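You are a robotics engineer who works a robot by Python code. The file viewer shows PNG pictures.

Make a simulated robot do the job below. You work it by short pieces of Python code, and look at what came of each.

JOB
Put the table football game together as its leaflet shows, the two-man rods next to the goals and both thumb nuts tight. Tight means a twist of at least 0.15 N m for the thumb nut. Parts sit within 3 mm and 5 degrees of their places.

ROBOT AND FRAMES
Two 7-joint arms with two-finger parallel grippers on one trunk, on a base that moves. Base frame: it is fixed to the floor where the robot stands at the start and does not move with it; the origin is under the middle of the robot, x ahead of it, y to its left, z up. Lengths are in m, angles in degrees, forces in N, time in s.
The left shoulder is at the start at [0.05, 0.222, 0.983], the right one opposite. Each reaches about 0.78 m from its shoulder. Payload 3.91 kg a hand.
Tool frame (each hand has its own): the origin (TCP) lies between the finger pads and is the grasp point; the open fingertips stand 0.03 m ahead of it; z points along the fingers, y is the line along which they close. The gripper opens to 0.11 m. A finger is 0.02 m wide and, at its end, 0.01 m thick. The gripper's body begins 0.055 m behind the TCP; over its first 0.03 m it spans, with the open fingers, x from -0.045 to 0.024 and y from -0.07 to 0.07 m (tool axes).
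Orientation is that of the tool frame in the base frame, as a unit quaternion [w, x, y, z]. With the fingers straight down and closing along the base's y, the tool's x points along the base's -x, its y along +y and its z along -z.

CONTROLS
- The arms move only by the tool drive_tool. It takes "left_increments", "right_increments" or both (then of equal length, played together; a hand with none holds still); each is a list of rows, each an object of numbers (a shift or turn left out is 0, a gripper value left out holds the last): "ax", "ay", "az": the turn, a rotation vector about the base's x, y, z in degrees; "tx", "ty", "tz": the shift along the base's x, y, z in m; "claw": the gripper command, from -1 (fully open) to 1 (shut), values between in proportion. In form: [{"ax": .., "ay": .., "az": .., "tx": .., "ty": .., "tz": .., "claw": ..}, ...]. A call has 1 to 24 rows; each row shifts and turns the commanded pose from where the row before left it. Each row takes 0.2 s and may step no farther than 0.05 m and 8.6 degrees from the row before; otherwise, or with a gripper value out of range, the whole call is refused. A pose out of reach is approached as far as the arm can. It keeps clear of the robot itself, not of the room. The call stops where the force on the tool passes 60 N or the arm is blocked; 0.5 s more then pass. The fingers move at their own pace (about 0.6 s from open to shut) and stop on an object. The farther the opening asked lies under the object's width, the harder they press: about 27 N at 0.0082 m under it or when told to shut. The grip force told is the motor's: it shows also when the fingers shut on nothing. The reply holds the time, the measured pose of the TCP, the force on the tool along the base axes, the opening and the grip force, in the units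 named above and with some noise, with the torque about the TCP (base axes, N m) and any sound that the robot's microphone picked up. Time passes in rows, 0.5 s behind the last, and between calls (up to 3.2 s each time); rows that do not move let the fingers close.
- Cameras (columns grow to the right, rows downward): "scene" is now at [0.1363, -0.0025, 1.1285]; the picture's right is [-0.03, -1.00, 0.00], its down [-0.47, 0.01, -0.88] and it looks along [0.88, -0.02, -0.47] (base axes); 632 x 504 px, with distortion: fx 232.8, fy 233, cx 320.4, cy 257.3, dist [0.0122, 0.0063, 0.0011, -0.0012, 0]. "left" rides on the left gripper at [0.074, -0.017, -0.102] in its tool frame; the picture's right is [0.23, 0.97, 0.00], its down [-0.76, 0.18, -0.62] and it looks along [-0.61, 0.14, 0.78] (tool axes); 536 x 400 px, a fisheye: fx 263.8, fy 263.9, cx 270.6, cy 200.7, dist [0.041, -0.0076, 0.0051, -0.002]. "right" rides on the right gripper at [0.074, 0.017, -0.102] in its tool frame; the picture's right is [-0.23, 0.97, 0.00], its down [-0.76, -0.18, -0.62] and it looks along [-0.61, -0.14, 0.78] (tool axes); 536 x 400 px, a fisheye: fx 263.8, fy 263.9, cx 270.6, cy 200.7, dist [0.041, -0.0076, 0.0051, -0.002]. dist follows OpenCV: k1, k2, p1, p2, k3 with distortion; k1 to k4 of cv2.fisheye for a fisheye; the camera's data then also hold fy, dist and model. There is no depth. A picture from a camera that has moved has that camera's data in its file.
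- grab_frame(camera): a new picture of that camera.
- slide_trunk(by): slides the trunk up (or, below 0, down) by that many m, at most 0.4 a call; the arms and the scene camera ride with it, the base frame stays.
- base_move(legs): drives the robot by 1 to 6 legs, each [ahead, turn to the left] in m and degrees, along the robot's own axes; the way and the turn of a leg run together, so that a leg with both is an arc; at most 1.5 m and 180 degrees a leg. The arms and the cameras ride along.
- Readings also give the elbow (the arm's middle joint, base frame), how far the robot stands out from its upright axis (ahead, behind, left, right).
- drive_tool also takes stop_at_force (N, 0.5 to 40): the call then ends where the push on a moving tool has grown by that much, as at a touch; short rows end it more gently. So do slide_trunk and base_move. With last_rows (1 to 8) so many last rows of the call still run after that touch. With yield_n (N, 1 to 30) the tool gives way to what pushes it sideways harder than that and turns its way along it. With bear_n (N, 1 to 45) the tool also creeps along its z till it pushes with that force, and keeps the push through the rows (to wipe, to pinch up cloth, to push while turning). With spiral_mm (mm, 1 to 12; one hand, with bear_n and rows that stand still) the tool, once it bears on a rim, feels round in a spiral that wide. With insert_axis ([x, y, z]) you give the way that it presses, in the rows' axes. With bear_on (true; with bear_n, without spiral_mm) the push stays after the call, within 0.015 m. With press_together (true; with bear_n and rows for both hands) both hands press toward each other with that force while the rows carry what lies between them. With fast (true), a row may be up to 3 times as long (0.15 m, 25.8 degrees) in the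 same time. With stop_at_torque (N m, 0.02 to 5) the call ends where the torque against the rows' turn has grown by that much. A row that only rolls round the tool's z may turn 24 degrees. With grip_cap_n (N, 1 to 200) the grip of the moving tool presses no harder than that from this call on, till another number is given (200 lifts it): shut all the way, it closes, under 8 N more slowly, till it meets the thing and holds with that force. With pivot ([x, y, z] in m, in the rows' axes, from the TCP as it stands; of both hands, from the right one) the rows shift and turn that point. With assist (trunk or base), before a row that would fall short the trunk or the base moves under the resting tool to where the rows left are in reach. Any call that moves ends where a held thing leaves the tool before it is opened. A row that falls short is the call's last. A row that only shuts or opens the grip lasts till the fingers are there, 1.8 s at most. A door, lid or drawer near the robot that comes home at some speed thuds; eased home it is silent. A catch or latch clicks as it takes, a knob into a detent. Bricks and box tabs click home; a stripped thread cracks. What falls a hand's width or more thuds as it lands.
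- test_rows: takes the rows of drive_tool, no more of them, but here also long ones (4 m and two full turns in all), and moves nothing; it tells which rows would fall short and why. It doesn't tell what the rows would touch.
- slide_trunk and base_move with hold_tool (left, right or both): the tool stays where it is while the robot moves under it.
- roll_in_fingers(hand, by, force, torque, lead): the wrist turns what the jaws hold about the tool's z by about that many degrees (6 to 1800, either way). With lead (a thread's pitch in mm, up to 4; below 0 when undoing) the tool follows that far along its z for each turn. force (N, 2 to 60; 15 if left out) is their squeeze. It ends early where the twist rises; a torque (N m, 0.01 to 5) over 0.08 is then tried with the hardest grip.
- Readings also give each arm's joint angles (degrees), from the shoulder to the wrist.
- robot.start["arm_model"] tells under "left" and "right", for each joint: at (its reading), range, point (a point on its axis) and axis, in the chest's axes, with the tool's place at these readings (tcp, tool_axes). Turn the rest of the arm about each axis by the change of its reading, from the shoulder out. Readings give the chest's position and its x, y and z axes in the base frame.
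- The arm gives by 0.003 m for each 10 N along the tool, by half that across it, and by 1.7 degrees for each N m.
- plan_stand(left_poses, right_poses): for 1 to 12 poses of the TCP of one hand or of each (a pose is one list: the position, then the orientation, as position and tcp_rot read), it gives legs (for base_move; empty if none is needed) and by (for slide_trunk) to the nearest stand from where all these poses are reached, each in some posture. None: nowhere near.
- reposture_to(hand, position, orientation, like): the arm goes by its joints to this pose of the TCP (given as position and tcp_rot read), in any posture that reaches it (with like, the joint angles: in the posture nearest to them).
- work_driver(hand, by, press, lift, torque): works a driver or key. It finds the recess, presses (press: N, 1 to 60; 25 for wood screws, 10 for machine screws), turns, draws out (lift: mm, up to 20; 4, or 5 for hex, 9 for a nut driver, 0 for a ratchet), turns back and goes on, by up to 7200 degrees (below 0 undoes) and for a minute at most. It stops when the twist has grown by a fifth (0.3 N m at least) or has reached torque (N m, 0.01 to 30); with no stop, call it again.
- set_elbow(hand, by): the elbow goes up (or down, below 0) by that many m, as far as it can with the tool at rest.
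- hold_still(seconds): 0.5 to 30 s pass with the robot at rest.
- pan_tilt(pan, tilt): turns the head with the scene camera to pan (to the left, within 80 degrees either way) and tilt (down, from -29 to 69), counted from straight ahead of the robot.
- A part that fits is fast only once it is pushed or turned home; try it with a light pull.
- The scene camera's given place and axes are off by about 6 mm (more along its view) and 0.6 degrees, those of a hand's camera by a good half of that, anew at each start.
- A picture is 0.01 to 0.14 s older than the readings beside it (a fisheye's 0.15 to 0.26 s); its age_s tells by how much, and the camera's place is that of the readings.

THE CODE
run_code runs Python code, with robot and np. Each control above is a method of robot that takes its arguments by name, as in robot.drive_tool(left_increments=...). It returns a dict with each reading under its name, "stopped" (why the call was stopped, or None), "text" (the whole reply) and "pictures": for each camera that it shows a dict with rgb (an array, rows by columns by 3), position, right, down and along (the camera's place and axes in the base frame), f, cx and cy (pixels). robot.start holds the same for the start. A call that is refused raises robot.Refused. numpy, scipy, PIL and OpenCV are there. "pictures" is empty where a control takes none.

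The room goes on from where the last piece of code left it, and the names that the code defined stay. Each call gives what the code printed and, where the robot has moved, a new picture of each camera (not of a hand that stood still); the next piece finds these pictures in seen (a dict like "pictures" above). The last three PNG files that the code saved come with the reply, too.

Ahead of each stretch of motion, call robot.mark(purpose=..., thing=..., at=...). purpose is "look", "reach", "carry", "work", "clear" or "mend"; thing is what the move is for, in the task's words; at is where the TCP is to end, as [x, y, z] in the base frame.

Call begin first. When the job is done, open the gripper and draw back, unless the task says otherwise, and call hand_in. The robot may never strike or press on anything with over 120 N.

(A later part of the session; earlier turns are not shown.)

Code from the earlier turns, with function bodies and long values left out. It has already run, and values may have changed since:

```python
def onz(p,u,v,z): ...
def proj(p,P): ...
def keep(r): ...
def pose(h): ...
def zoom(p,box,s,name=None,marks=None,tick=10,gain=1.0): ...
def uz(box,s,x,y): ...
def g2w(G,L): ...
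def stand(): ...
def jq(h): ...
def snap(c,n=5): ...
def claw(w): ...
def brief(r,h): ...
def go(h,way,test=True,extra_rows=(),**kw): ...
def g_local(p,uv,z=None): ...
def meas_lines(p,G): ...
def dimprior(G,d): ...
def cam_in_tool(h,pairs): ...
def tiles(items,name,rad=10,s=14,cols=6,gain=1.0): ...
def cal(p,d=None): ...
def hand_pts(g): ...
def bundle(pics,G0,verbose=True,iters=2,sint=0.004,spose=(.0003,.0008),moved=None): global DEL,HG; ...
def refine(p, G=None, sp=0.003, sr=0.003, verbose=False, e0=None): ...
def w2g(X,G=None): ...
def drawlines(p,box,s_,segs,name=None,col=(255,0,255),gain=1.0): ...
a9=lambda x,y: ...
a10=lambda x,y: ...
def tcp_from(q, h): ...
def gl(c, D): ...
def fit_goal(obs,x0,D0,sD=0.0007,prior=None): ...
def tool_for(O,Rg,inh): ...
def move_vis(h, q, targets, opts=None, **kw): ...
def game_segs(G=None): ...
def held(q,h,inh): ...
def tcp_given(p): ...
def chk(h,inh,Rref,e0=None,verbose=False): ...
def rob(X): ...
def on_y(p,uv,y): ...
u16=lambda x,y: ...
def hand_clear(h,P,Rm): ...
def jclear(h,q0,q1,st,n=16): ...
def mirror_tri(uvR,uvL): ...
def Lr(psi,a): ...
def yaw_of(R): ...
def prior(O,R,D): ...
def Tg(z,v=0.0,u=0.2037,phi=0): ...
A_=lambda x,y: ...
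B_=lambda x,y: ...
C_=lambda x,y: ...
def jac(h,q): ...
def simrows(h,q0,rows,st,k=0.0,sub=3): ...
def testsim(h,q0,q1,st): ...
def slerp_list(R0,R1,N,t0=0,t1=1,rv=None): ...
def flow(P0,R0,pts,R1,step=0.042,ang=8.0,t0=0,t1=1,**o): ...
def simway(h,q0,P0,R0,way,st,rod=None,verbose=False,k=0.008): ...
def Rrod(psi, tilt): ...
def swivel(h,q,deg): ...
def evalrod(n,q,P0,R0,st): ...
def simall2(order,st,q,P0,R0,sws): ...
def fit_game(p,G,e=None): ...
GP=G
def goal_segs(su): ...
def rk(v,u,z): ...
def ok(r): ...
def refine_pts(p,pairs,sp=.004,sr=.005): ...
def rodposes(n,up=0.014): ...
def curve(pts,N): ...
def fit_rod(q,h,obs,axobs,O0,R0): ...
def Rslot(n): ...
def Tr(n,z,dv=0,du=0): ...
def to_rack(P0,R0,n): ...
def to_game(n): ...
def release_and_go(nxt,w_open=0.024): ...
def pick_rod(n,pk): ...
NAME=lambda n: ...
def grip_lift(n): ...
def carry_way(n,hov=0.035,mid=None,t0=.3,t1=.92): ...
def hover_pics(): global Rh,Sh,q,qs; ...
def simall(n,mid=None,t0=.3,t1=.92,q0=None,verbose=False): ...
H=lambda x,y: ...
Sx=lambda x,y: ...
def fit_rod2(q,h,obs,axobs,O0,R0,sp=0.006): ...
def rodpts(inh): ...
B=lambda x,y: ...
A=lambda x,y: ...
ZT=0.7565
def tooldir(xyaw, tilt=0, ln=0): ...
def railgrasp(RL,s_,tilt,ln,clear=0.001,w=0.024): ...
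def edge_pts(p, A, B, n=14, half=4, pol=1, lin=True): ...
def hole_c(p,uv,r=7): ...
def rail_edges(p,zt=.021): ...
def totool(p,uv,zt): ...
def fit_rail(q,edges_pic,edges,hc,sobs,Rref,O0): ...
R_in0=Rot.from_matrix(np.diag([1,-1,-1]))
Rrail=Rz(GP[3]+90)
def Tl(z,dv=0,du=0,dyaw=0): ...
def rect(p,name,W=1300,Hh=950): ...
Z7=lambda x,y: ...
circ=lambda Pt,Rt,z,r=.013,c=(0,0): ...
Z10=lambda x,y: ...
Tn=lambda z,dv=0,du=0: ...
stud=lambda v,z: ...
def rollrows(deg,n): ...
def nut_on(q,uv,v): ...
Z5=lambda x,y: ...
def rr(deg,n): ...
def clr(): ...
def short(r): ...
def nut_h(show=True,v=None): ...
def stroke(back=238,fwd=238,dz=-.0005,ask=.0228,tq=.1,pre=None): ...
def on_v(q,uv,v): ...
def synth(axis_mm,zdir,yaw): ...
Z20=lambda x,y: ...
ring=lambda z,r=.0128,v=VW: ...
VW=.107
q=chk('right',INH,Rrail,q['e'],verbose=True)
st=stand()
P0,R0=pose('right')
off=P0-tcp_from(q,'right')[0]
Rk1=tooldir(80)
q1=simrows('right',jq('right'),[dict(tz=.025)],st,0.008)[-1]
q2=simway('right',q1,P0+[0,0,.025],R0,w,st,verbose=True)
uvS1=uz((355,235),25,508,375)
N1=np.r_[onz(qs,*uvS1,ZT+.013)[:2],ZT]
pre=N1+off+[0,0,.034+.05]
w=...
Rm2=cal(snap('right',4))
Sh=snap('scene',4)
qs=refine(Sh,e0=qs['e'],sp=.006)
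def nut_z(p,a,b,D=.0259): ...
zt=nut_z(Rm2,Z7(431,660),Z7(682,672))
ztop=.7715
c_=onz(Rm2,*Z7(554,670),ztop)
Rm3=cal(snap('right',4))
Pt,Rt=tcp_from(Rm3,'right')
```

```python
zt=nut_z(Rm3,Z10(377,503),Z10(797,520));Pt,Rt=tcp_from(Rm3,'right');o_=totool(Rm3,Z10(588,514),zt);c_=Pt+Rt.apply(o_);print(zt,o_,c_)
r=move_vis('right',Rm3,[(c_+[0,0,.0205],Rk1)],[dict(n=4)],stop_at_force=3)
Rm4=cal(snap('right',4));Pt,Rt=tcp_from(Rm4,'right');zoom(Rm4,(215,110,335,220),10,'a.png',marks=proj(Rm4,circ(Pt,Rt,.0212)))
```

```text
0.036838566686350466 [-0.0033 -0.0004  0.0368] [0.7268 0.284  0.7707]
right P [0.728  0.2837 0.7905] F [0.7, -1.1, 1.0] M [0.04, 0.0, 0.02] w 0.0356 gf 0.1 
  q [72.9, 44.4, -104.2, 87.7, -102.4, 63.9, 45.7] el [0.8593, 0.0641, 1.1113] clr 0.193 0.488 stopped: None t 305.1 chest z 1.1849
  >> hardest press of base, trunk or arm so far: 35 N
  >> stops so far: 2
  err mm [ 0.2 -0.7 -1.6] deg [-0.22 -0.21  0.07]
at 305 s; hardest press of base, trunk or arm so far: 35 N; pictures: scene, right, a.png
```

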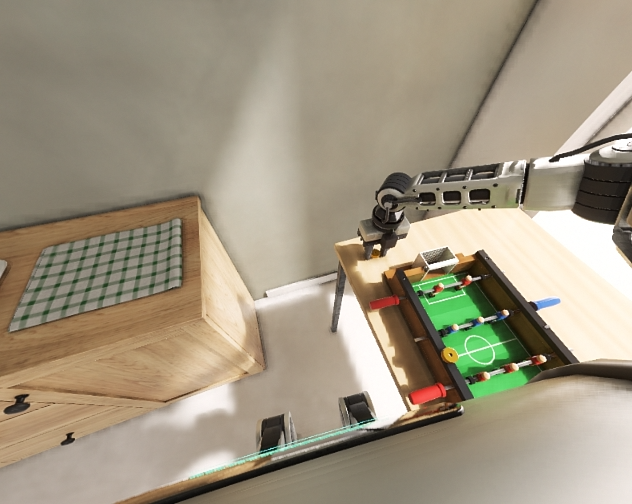

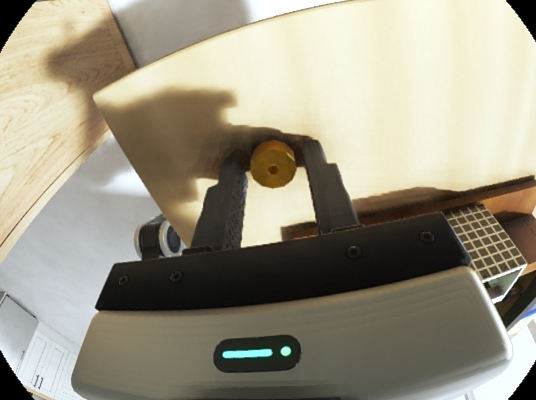

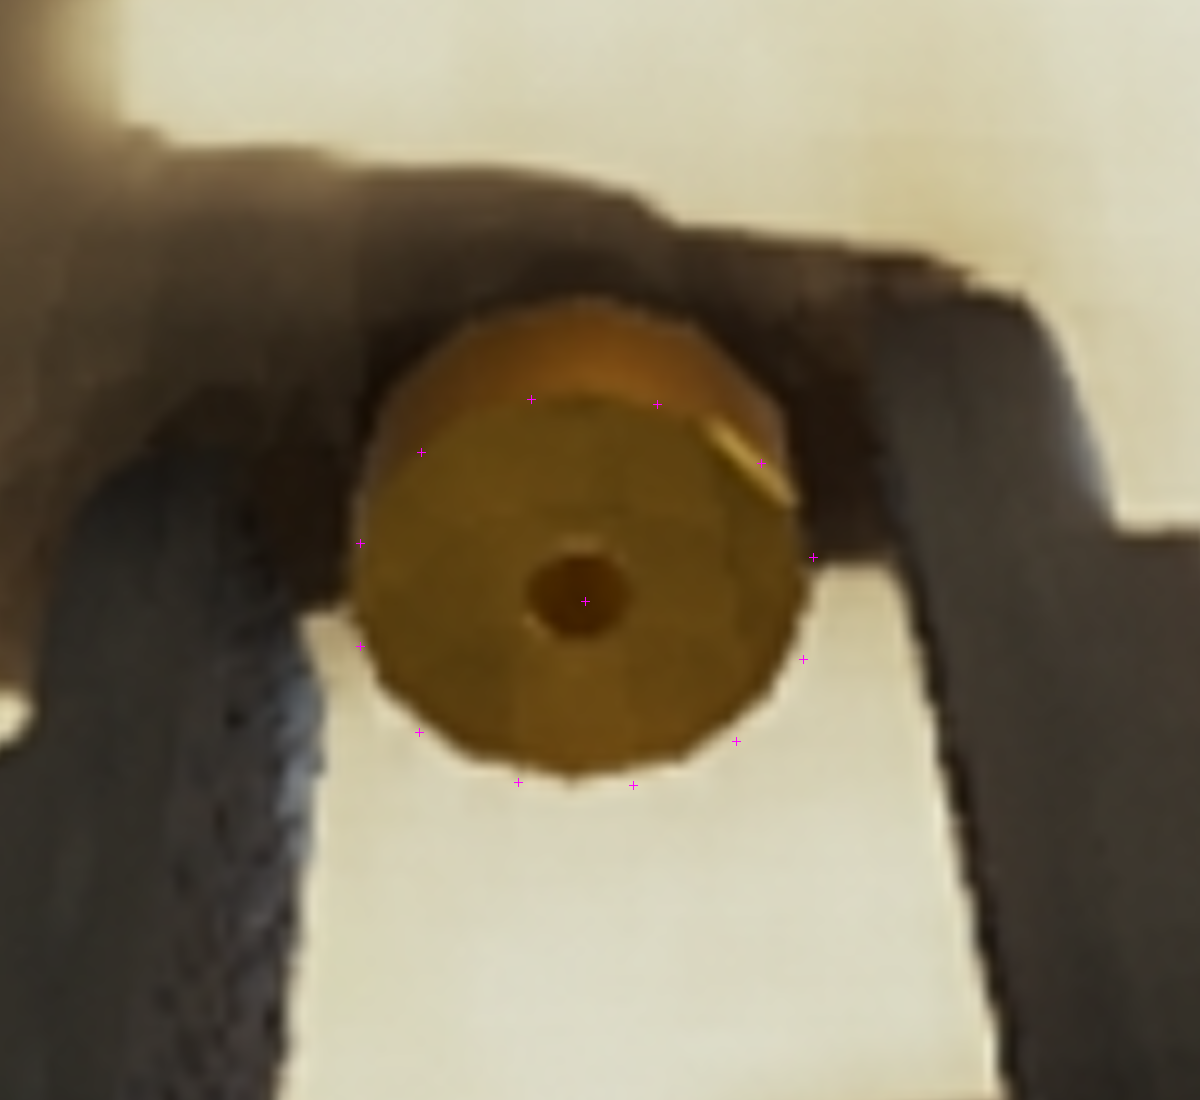

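```python
print(nut_z(Rm4,Z10(349,585),Z10(812,590)))
robot.mark(purpose='carry',thing='thumb nut',at=g2w(GP,[VW,0,.072+.0335])[0].tolist())
r=ok(keep(robot.drive_tool(right_increments=[dict(claw=1.0),{},dict(tz=0.012),dict(tz=0.025),dict(tz=0.033,tx=.004)])));brief(r,'right')
assert .023<r['right_gripper_width']<.026
P0,R0=pose('right');Rn=tooldir(GP[3]+90);hov=g2w(GP,[VW,0,.072+.0335+.018])[0]+off
w=flow(P0,R0,[P0+[.012,-.02,.04],np.array([.80,.17,.92]),np.array([.875,.03,.92]),hov],Rn,step=.04)
simway('right',jq('right'),P0,R0,w,stand())
ok(go('right',w))
Rh=snap('right',4);q=refine(Rh,verbose=True,e0=q['e']);Pt,Rt=tcp_from(q,'right');zoom(q,(215,110,335,220),10,'b.png',marks=proj(q,circ(Pt,Rt,.0205)+stud(VW,.062)),gain=1.8)
```

```text
0.021450831707806272
right P [0.731  0.2831 0.8631] F [0.2, 0.3, -1.1] M [-0.01, 0.0, 0.0] w 0.024 gf 27.1 
  q [79.8, 49.1, -100.9, 95.4, -98.8, 72.3, 46.3] el [0.8756, 0.0491, 1.143] clr 0.193 0.488 stopped: None t 306.8 chest z 1.1849
  >> hardest press of base, trunk or arm so far: 35 N
  >> stops so far: 2
rows 10 arm 0.122@8 hand 0.209 rod 9.000 jm 16(j4) dq 8 err 0.001 end [  79.  122. -107.  127. -102.   65.    4.]
right P [ 0.8974 -0.0405  0.8918] F [-0.4, 0.1, -0.8] M [0.0, 0.0, 0.03] w 0.024 gf 27.1 
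  q [83.2, 123.3, -109.1, 127.3, -102.7, 67.9, 3.7] el [0.8489, -0.3005, 1.195] clr 0.114 0.209 stopped: None t 309.3 chest z 1.1843
  >> hardest press of base, trunk or arm so far: 35 N
  >> stops so far: 2
  err mm [-0.5  1.1 -1.5] deg [ 0.24 -0.1  -0.29]
refine n 50 rms 0.15 shift(world) mm [-4.1  3.6  0.6] rot [-0.34 -0.04 -0.09]
at 309 s; hardest press of base, trunk or arm so far: 35 N; pictures: scene, right, b.png
```

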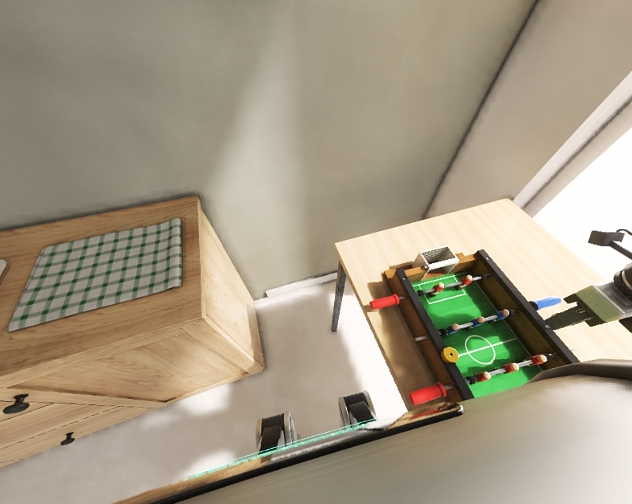

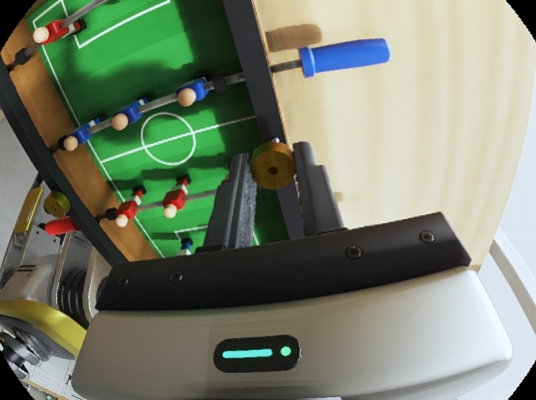

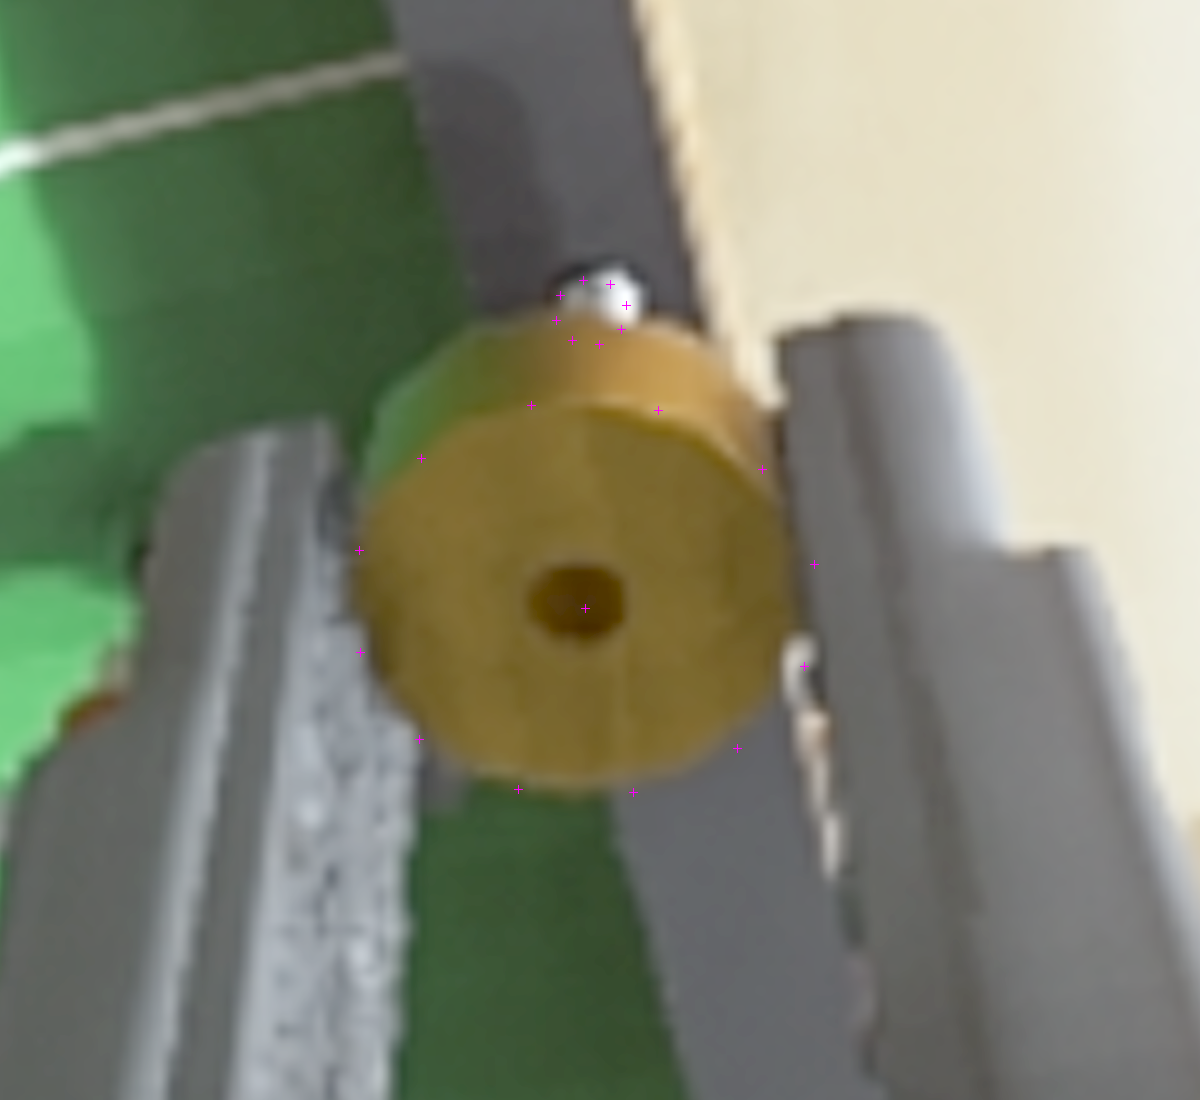

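```python
o_=totool(q,Z10(578,602),.0212);print('nut top in tool',o_*1e3)
sf=w2g(onz(q,*Z10(602,303),GP[2]+.061));print('stud foot in game',sf*1e3)
INH=(o_+[0,0,.012],R_in0);print('nut bottom in game',w2g(held(q,'right',INH)[0])*1e3)
DV,DU=sf[0]-VW,sf[1]*.7
ok(move_vis('right',q,[Tn(.076,DV,DU)],[dict(n=3)]))
q=chk('right',INH,Rrail,q['e'],verbose=True)
```

```text
nut top in tool [ 0.0331 -0.3704 21.2   ]
stud foot in game [107.8198   0.0485  61.    ]
nut bottom in game [106.0895   1.8226  90.9089]
right P [ 0.8992 -0.0417  0.8773] F [0.5, 0.0, -0.5] M [0.02, 0.01, 0.0] w 0.024 gf 26.9 
  q [82.6, 121.9, -112.0, 125.8, -104.3, 64.8, 3.7] el [0.8523, -0.2984, 1.195] clr 0.115 0.210 stopped: None t 310.1 chest z 1.1846
  >> hardest press of base, trunk or arm so far: 35 N
  >> stops so far: 2
  err mm [0.3 0.9 0.4] deg [-0.29 -0.27  0.25]
refine n 42 rms 0.15 shift(world) mm [-3.1  3.8  2.2] rot [-0.35 -0.04 -0.01]
held in game mm [107.8  -1.1  77.2] [-0.32 -0.24  0.33] n 42
at 310 s; hardest press of base, trunk or arm so far: 35 N; pictures: scene, right
```

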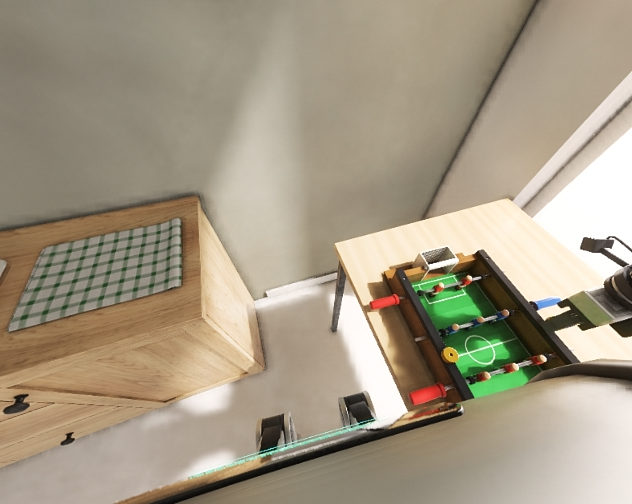

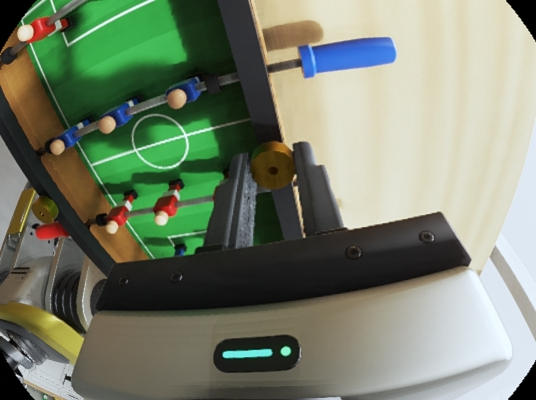

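```python
r=move_vis('right',q,[Tn(.074,DV-.0002,DU),Tn(.062,DV-.0002,DU)],[dict(n=2),dict(n=8)],stop_at_force=3)
q=chk('right',INH,Rrail,q['e'],verbose=True)
zoom(q,(215,110,335,220),10,'b.png',gain=1.8)
```

```text
right P [ 0.9006 -0.0415  0.8738] F [-0.3, -1.1, 0.1] M [0.0, 0.0, -0.01] w 0.024 gf 27.4 
  q [82.6, 121.7, -112.7, 125.2, -103.9, 63.8, 3.5] el [0.8546, -0.2984, 1.1935] clr 0.115 0.211 stopped: stopped in row 4 (right hand): the force on the tool changed by as much as was asked; the commanded pose now lies on the row's line, as far along as the tool got t 311.3 chest z 1.1846
  >> hardest press of base, trunk or arm so far: 35 N
  >> stops so far: 2
  >> stopped in row 4 (right hand): the force on the tool changed by as much as was asked; the commanded pose now lies on the row's line, as far along as the tool got
  err mm [ 1.3 -0.7 11.7] deg [ 0.09  0.35 -0.08]
refine n 41 rms 0.15 shift(world) mm [-3.1  2.7 -1. ] rot [-0.41 -0.07  0.05]
held in game mm [107.9   0.   71.4] [0.02 0.25 0.02] n 41
at 311 s; hardest press of base, trunk or arm so far: 35 N; pictures: scene, right, b.png
```

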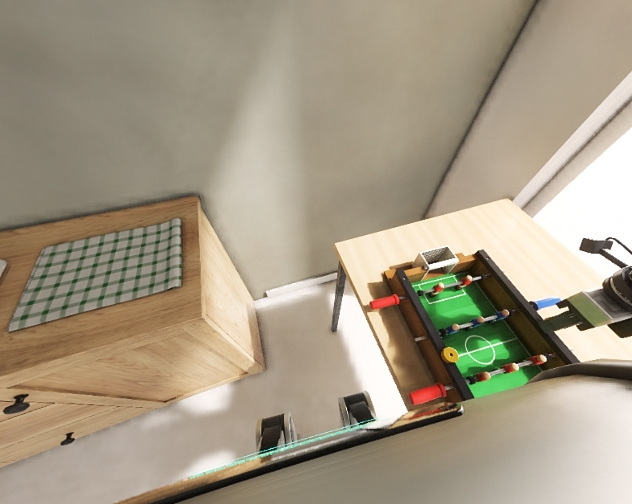

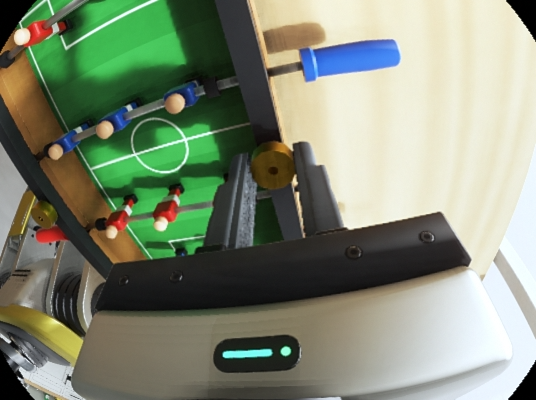

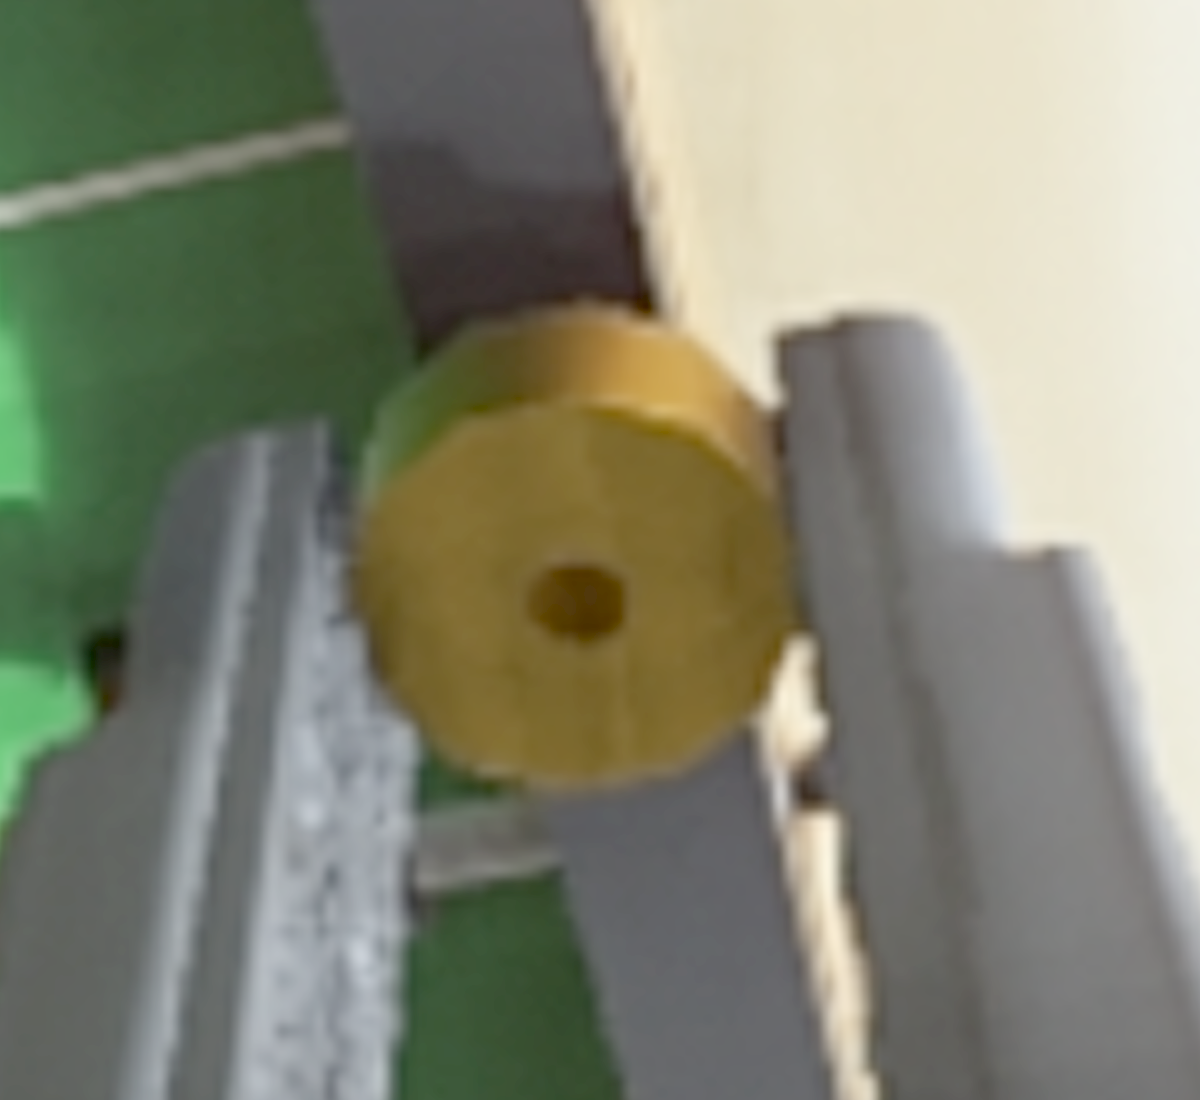

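```python
robot.mark(purpose='work',thing='thumb nut',at=g2w(GP,[VW,0,.064+.0332])[0].tolist())
AX=pose('right')[1].apply([0,0,1]);print(AX);z0=pose('right')[0][2]
r=keep(robot.drive_tool(right_increments=[{},{},{}]+rr(100,8)+[{},{}],bear_n=4));short(r);print('dz',pose('right')[0][2]-z0)
q=nut_h();print(w2g(held(q,'right',INH)[0])*1e3)
drawlines(q,(0,0,536,300),2.6,game_segs(),'a.png')
```

```text
[-0.0049  0.0089 -0.9999]
  P [0.8966, -0.0395, 0.8702] F [-6.5, 0.9, 1.8] Mz -0.01 w 0.024 gf 27.2 j7 103.7 el 1.1864 clr 0.110 t 314.2 None []
dz -0.0036000000000000476
nut top in game [106.9  -0.2  79. ] in tool [ 0.5 -0.4 20.3]
[106.2765   0.079   66.1765]
at 314 s; hardest press of base, trunk or arm so far: 35 N; pictures: scene, right, b.png, a.png
```

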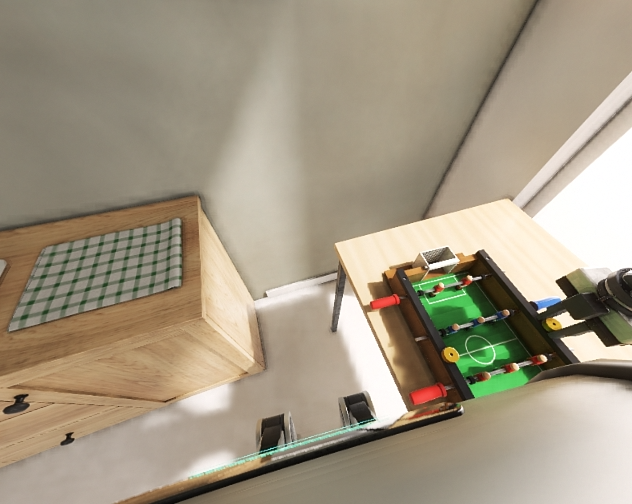

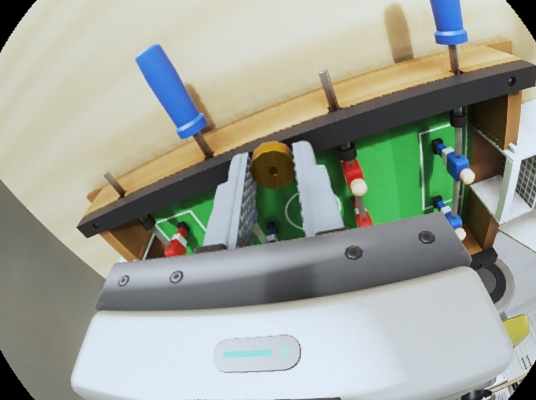

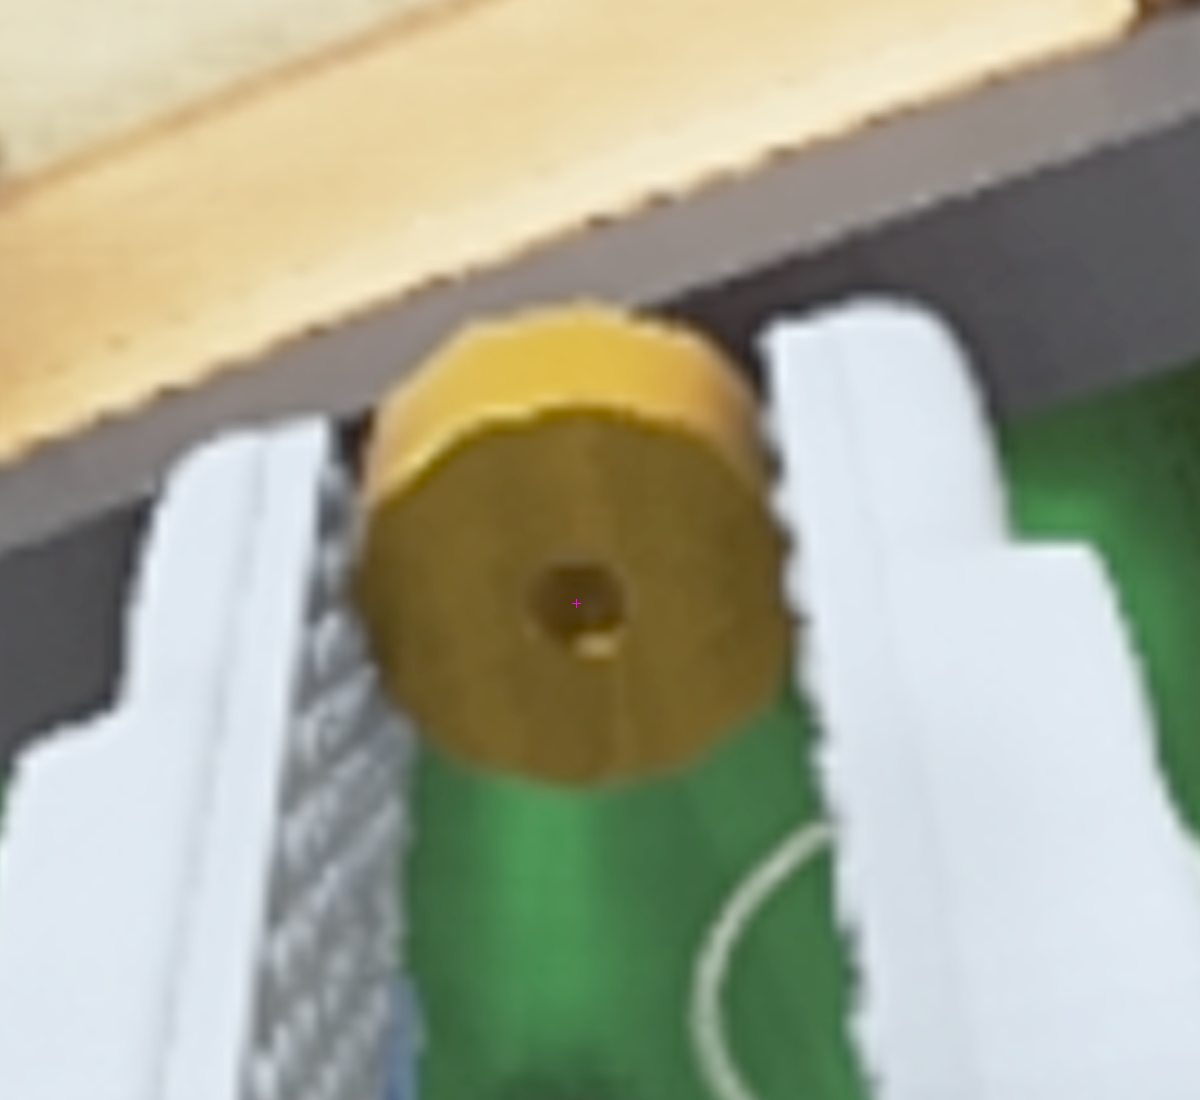

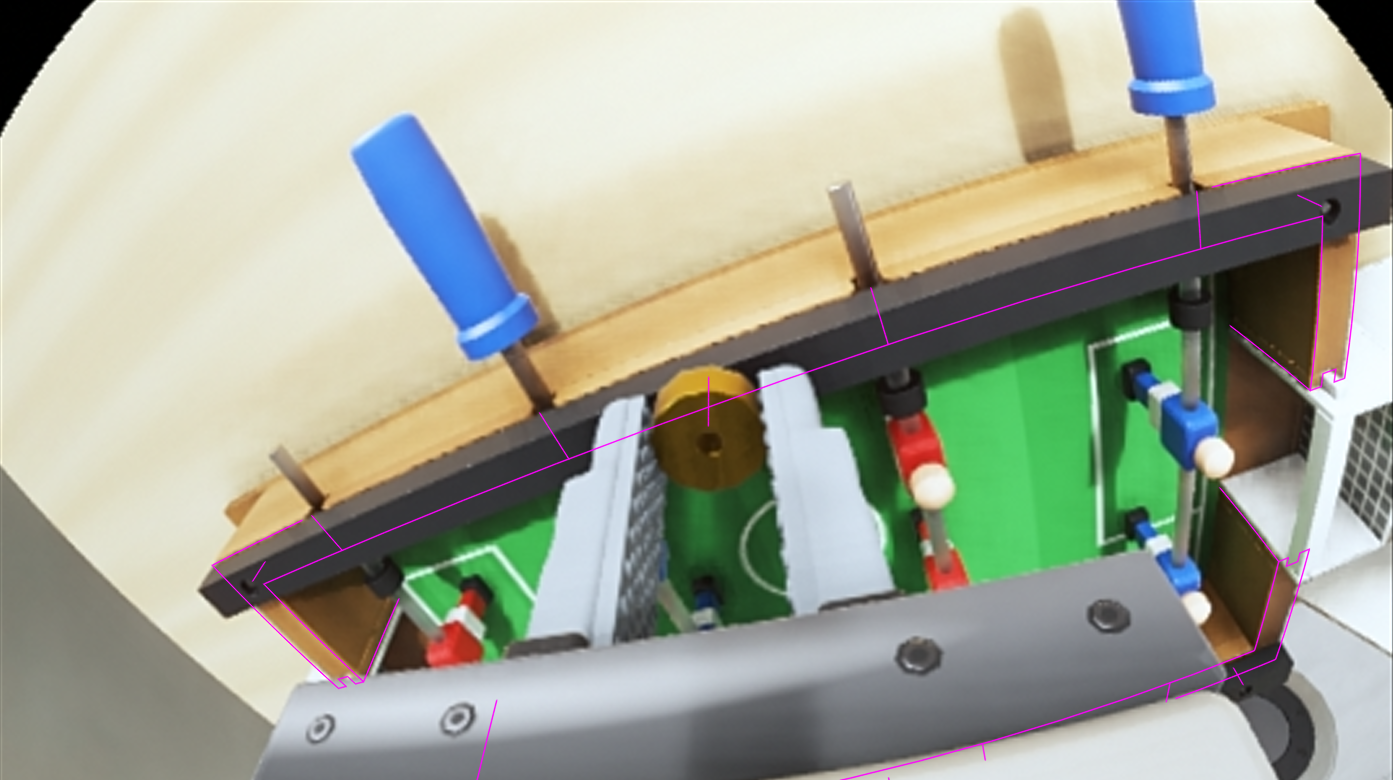

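```python
pre=dict(tx=-.0015,ty=.0004)
dz=.0005
for i in range(3):
    r=stroke(pre=pre,dz=dz,ask=.0218);pre=None;dz=-.0005;q=nut_h()
    F=np.array(r['right_contact_force'])
    if r['stopped']: break
    if np.hypot(*F[:2])>2.5: pre=dict(tx=float(F[0]*.0002),ty=float(F[1]*.0002));print('  recentre',pre)
```

```text
P [0.8988, -0.0411, 0.8683] F [0.2, -0.8, 1.0] Mz 0.04 w 0.025 gf 9.6 j7 -131.3 el 1.2325 clr 0.139 t 318.2 None []
  P [0.8993, -0.0411, 0.8673] F [2.0, 1.1, -0.3] Mz 0.04 w 0.025 gf 9.1 j7 104.5 el 1.1853 clr 0.111 t 320.7 None []
nut top in game [106.5  -1.2  78.6] in tool [-3.  -0.6 20.2]
  P [0.8986, -0.0407, 0.8666] F [0.0, -0.8, 0.2] Mz -0.02 w 0.0249 gf 10.4 j7 -130.8 el 1.2325 clr 0.142 t 324.7 None []
  P [0.8998, -0.0413, 0.868] F [3.9, 1.9, 0.4] Mz 0.03 w 0.0249 gf 9.7 j7 104.4 el 1.19 clr 0.111 t 327.2 None []
nut top in game [106.5  -1.2  76.7] in tool [-3.2 -0.7 20.8]
  recentre {'tx': 0.00078, 'ty': 0.00038}
  P [0.8989, -0.0406, 0.8674] F [0.1, 0.4, 0.3] Mz 0.01 w 0.025 gf 8.6 j7 -130.9 el 1.2318 clr 0.141 t 331.1 None []
  P [0.8991, -0.0406, 0.8669] F [-1.1, -1.0, 0.7] Mz 0.03 w 0.0249 gf 10.6 j7 104.6 el 1.1895 clr 0.112 t 333.6 None []
nut top in game [106.7  -0.9  77.3] in tool [-1.9 -0.6 20.1]
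at 334 s; hardest press of base, trunk or arm so far: 35 N; pictures: scene, b.png
```

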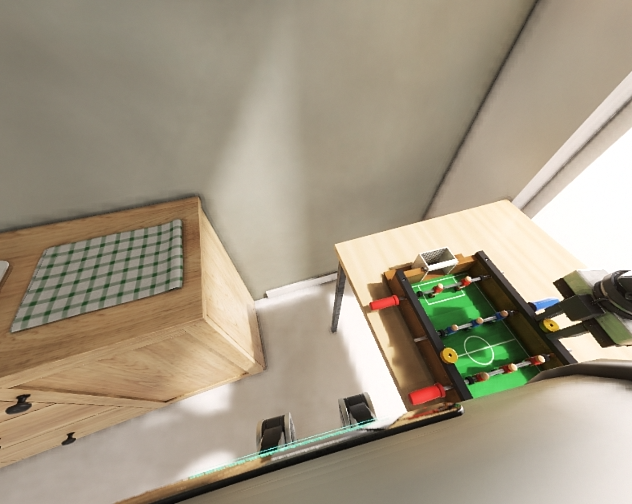

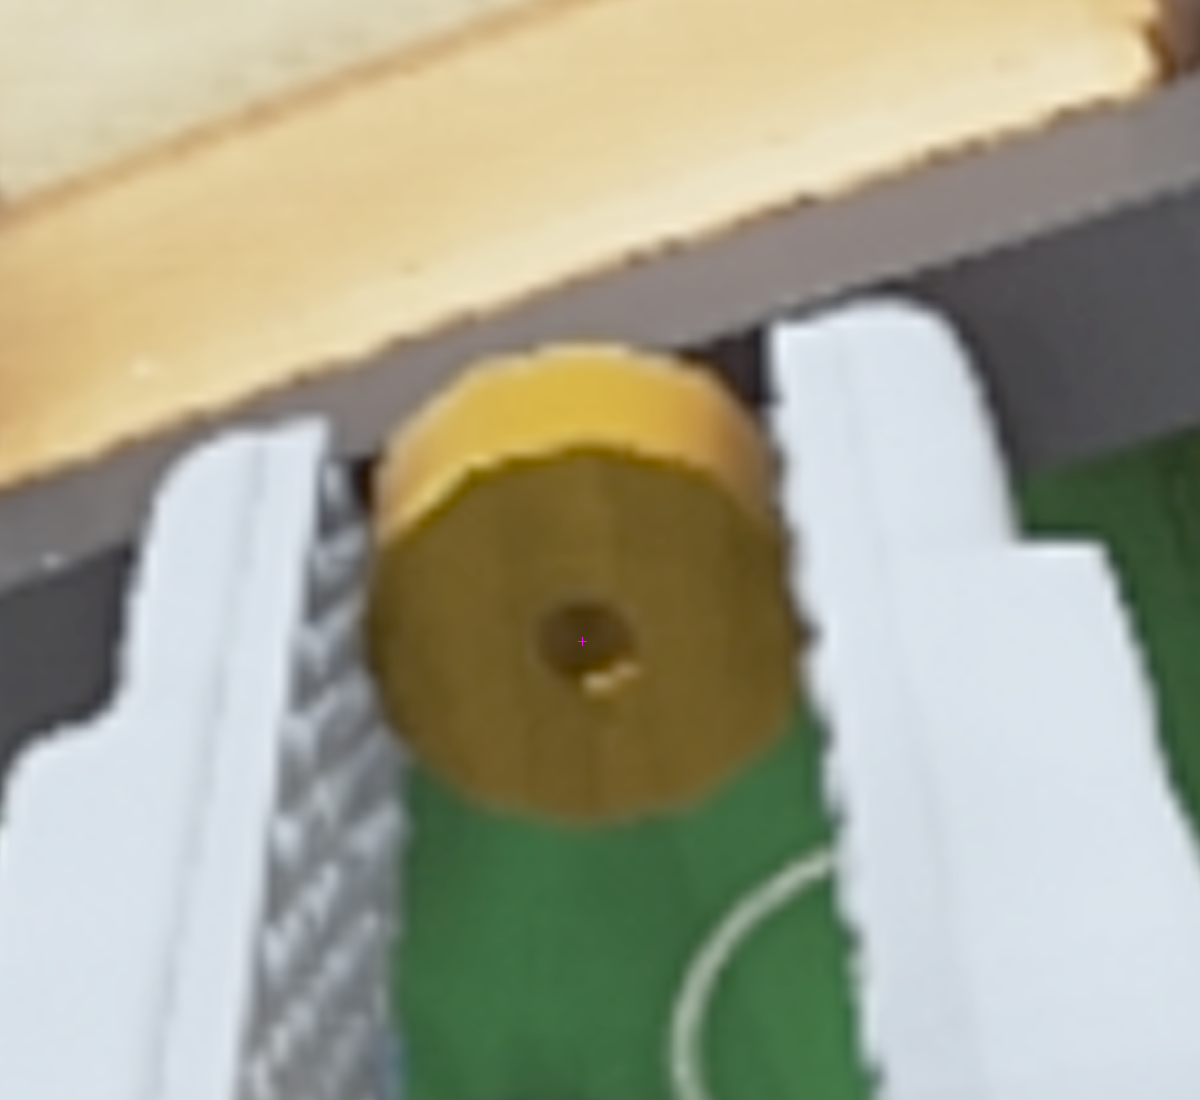

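```python
Sh=snap('scene',4);qs=refine(Sh,e0=qs['e'],sp=.006,verbose=True)
pre=None
for i in range(4):
    r=stroke(pre=pre,dz=-.0005,ask=.0218);pre=None;q=nut_h()
    F=np.array(r['right_contact_force'])
    if r['stopped'] or r['right_moment'][2]>.08: break
    if np.hypot(*F[:2])>2.5: pre=dict(tx=float(F[0]*.0002),ty=float(F[1]*.0002));print('  recentre',pre)
Sh=snap('scene',4);qs=refine(Sh,e0=qs['e'],sp=.006,verbose=True)
```

```text
refine n 30 rms 0.07 shift(world) mm [ 0.9  5.4 -1.9] rot [0.07 0.01 0.04]
  P [0.8991, -0.0404, 0.8671] F [0.0, -0.1, -0.3] Mz -0.03 w 0.025 gf 10.8 j7 -130.8 el 1.2348 clr 0.142 t 337.3 None []
  P [0.8992, -0.039, 0.8662] F [-0.5, -0.1, -0.3] Mz 0.01 w 0.0249 gf 10.2 j7 104.6 el 1.1926 clr 0.112 t 339.8 None []
nut top in game [106.6  -1.1  76.5] in tool [-1.9 -0.7 20.6]
  P [0.8997, -0.0388, 0.8662] F [0.4, 0.2, -0.1] Mz 0.0 w 0.025 gf 10.4 j7 -131.1 el 1.2353 clr 0.143 t 343.5 None []
  P [0.8977, -0.0409, 0.8654] F [-0.1, -0.1, -0.2] Mz 0.05 w 0.0249 gf 10.8 j7 104.7 el 1.1893 clr 0.113 t 346.0 None []
nut top in game [106.6  -1.1  76.2] in tool [-1.6 -0.7 20.3]
  P [0.898, -0.0408, 0.8658] F [-0.2, -1.0, 2.6] Mz 0.03 w 0.025 gf 10.5 j7 -131.0 el 1.2331 clr 0.141 t 349.8 None []
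  P [0.8979, -0.041, 0.8653] F [-0.9, 1.0, 0.7] Mz -0.05 w 0.025 gf 10.5 j7 72.2 el 1.1989 clr 0.119 t 352.3 stopped in row 10 (right hand): the torque grew by the amount asked; the commanded pose is now the measured one []
nut top in game [106.8   1.2  74.9] in tool [-2.2 -0.6 21.4]
refine n 32 rms 0.07 shift(world) mm [ 0.8  5.4 -2. ] rot [0.08 0.02 0.04]
at 352 s; hardest press of base, trunk or arm so far: 35 N; pictures: scene, right, b.png
```

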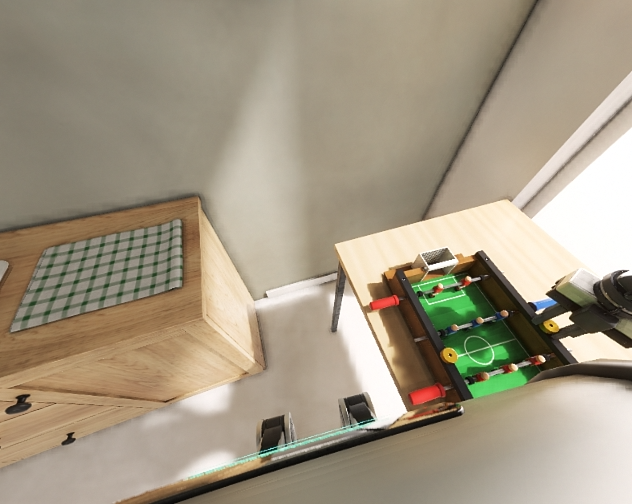

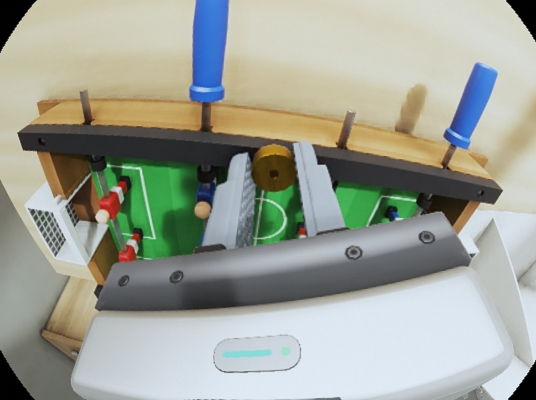

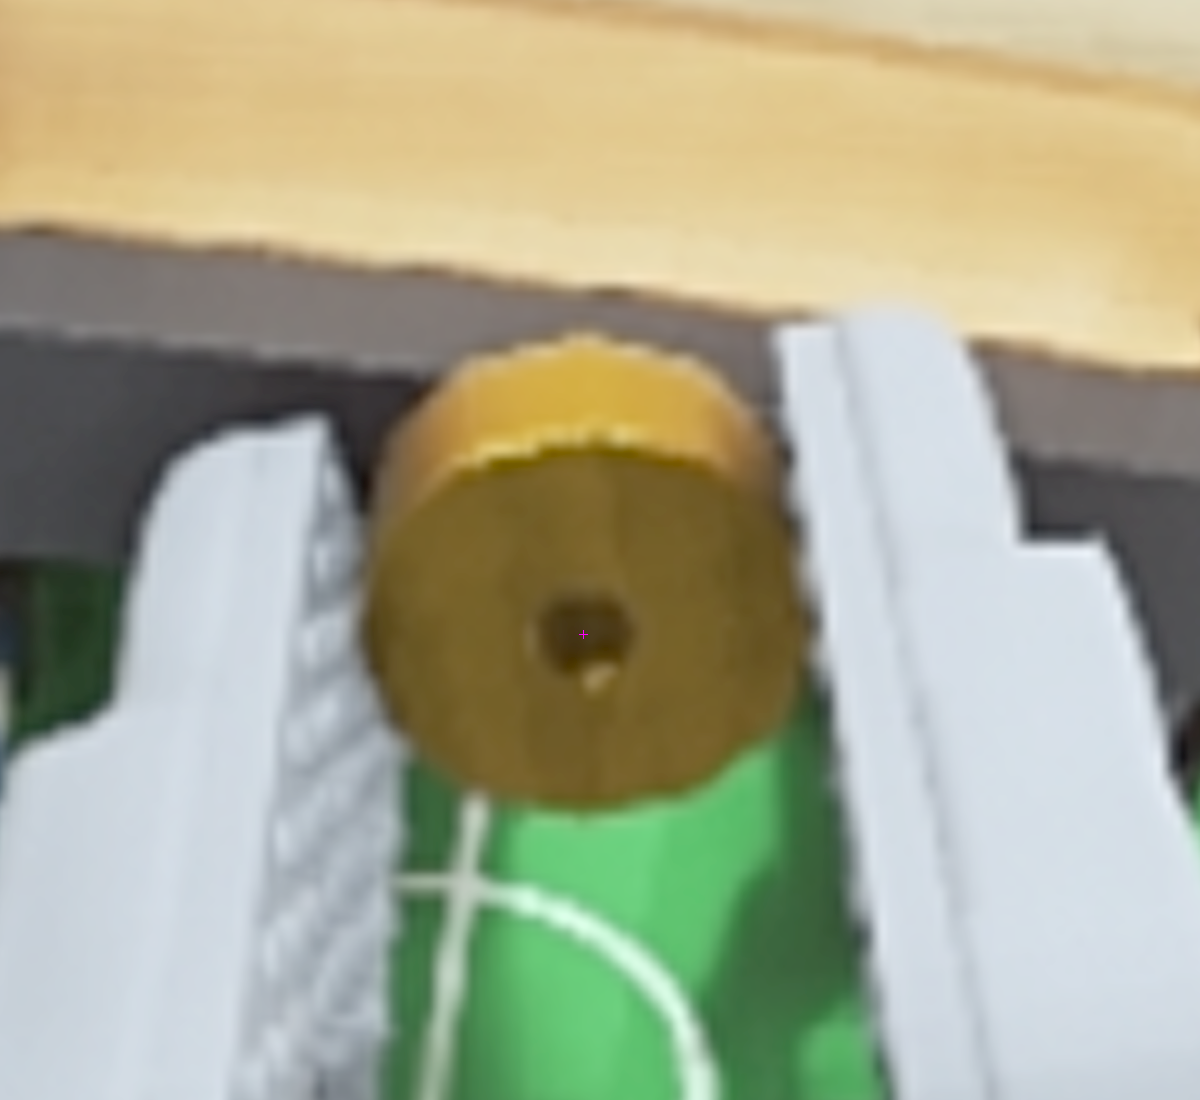

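```python
r=keep(robot.drive_tool(right_increments=[dict(claw=1.0),{}]));short(r)
r=keep(robot.drive_tool(right_increments=rr(44,22),stop_at_torque=.27));short(r);print(r['right_moment'])
q=nut_h()
```

```text
P [0.8979, -0.041, 0.8653] F [-0.6, 0.2, 0.5] Mz 0.04 w 0.0241 gf 26.1 j7 72.2 el 1.1989 clr 0.119 t 353.0 None []
  P [0.8978, -0.041, 0.8653] F [-1.4, 0.5, -0.5] Mz -0.02 w 0.0245 gf 25.7 j7 84.8 el 1.1942 clr 0.116 t 356.9 stopped in row 8 (right hand): the torque grew by the amount asked; the commanded pose is now the measured one ['the trunk leant on something, up to 18 N']
[-0.03, -0.01, -0.02]
nut top in game [107.   -0.   75.7] in tool [-1.2 -0.4 20.1]
at 357 s; hardest press of base, trunk or arm so far: 35 N; pictures: scene, right, b.png
```

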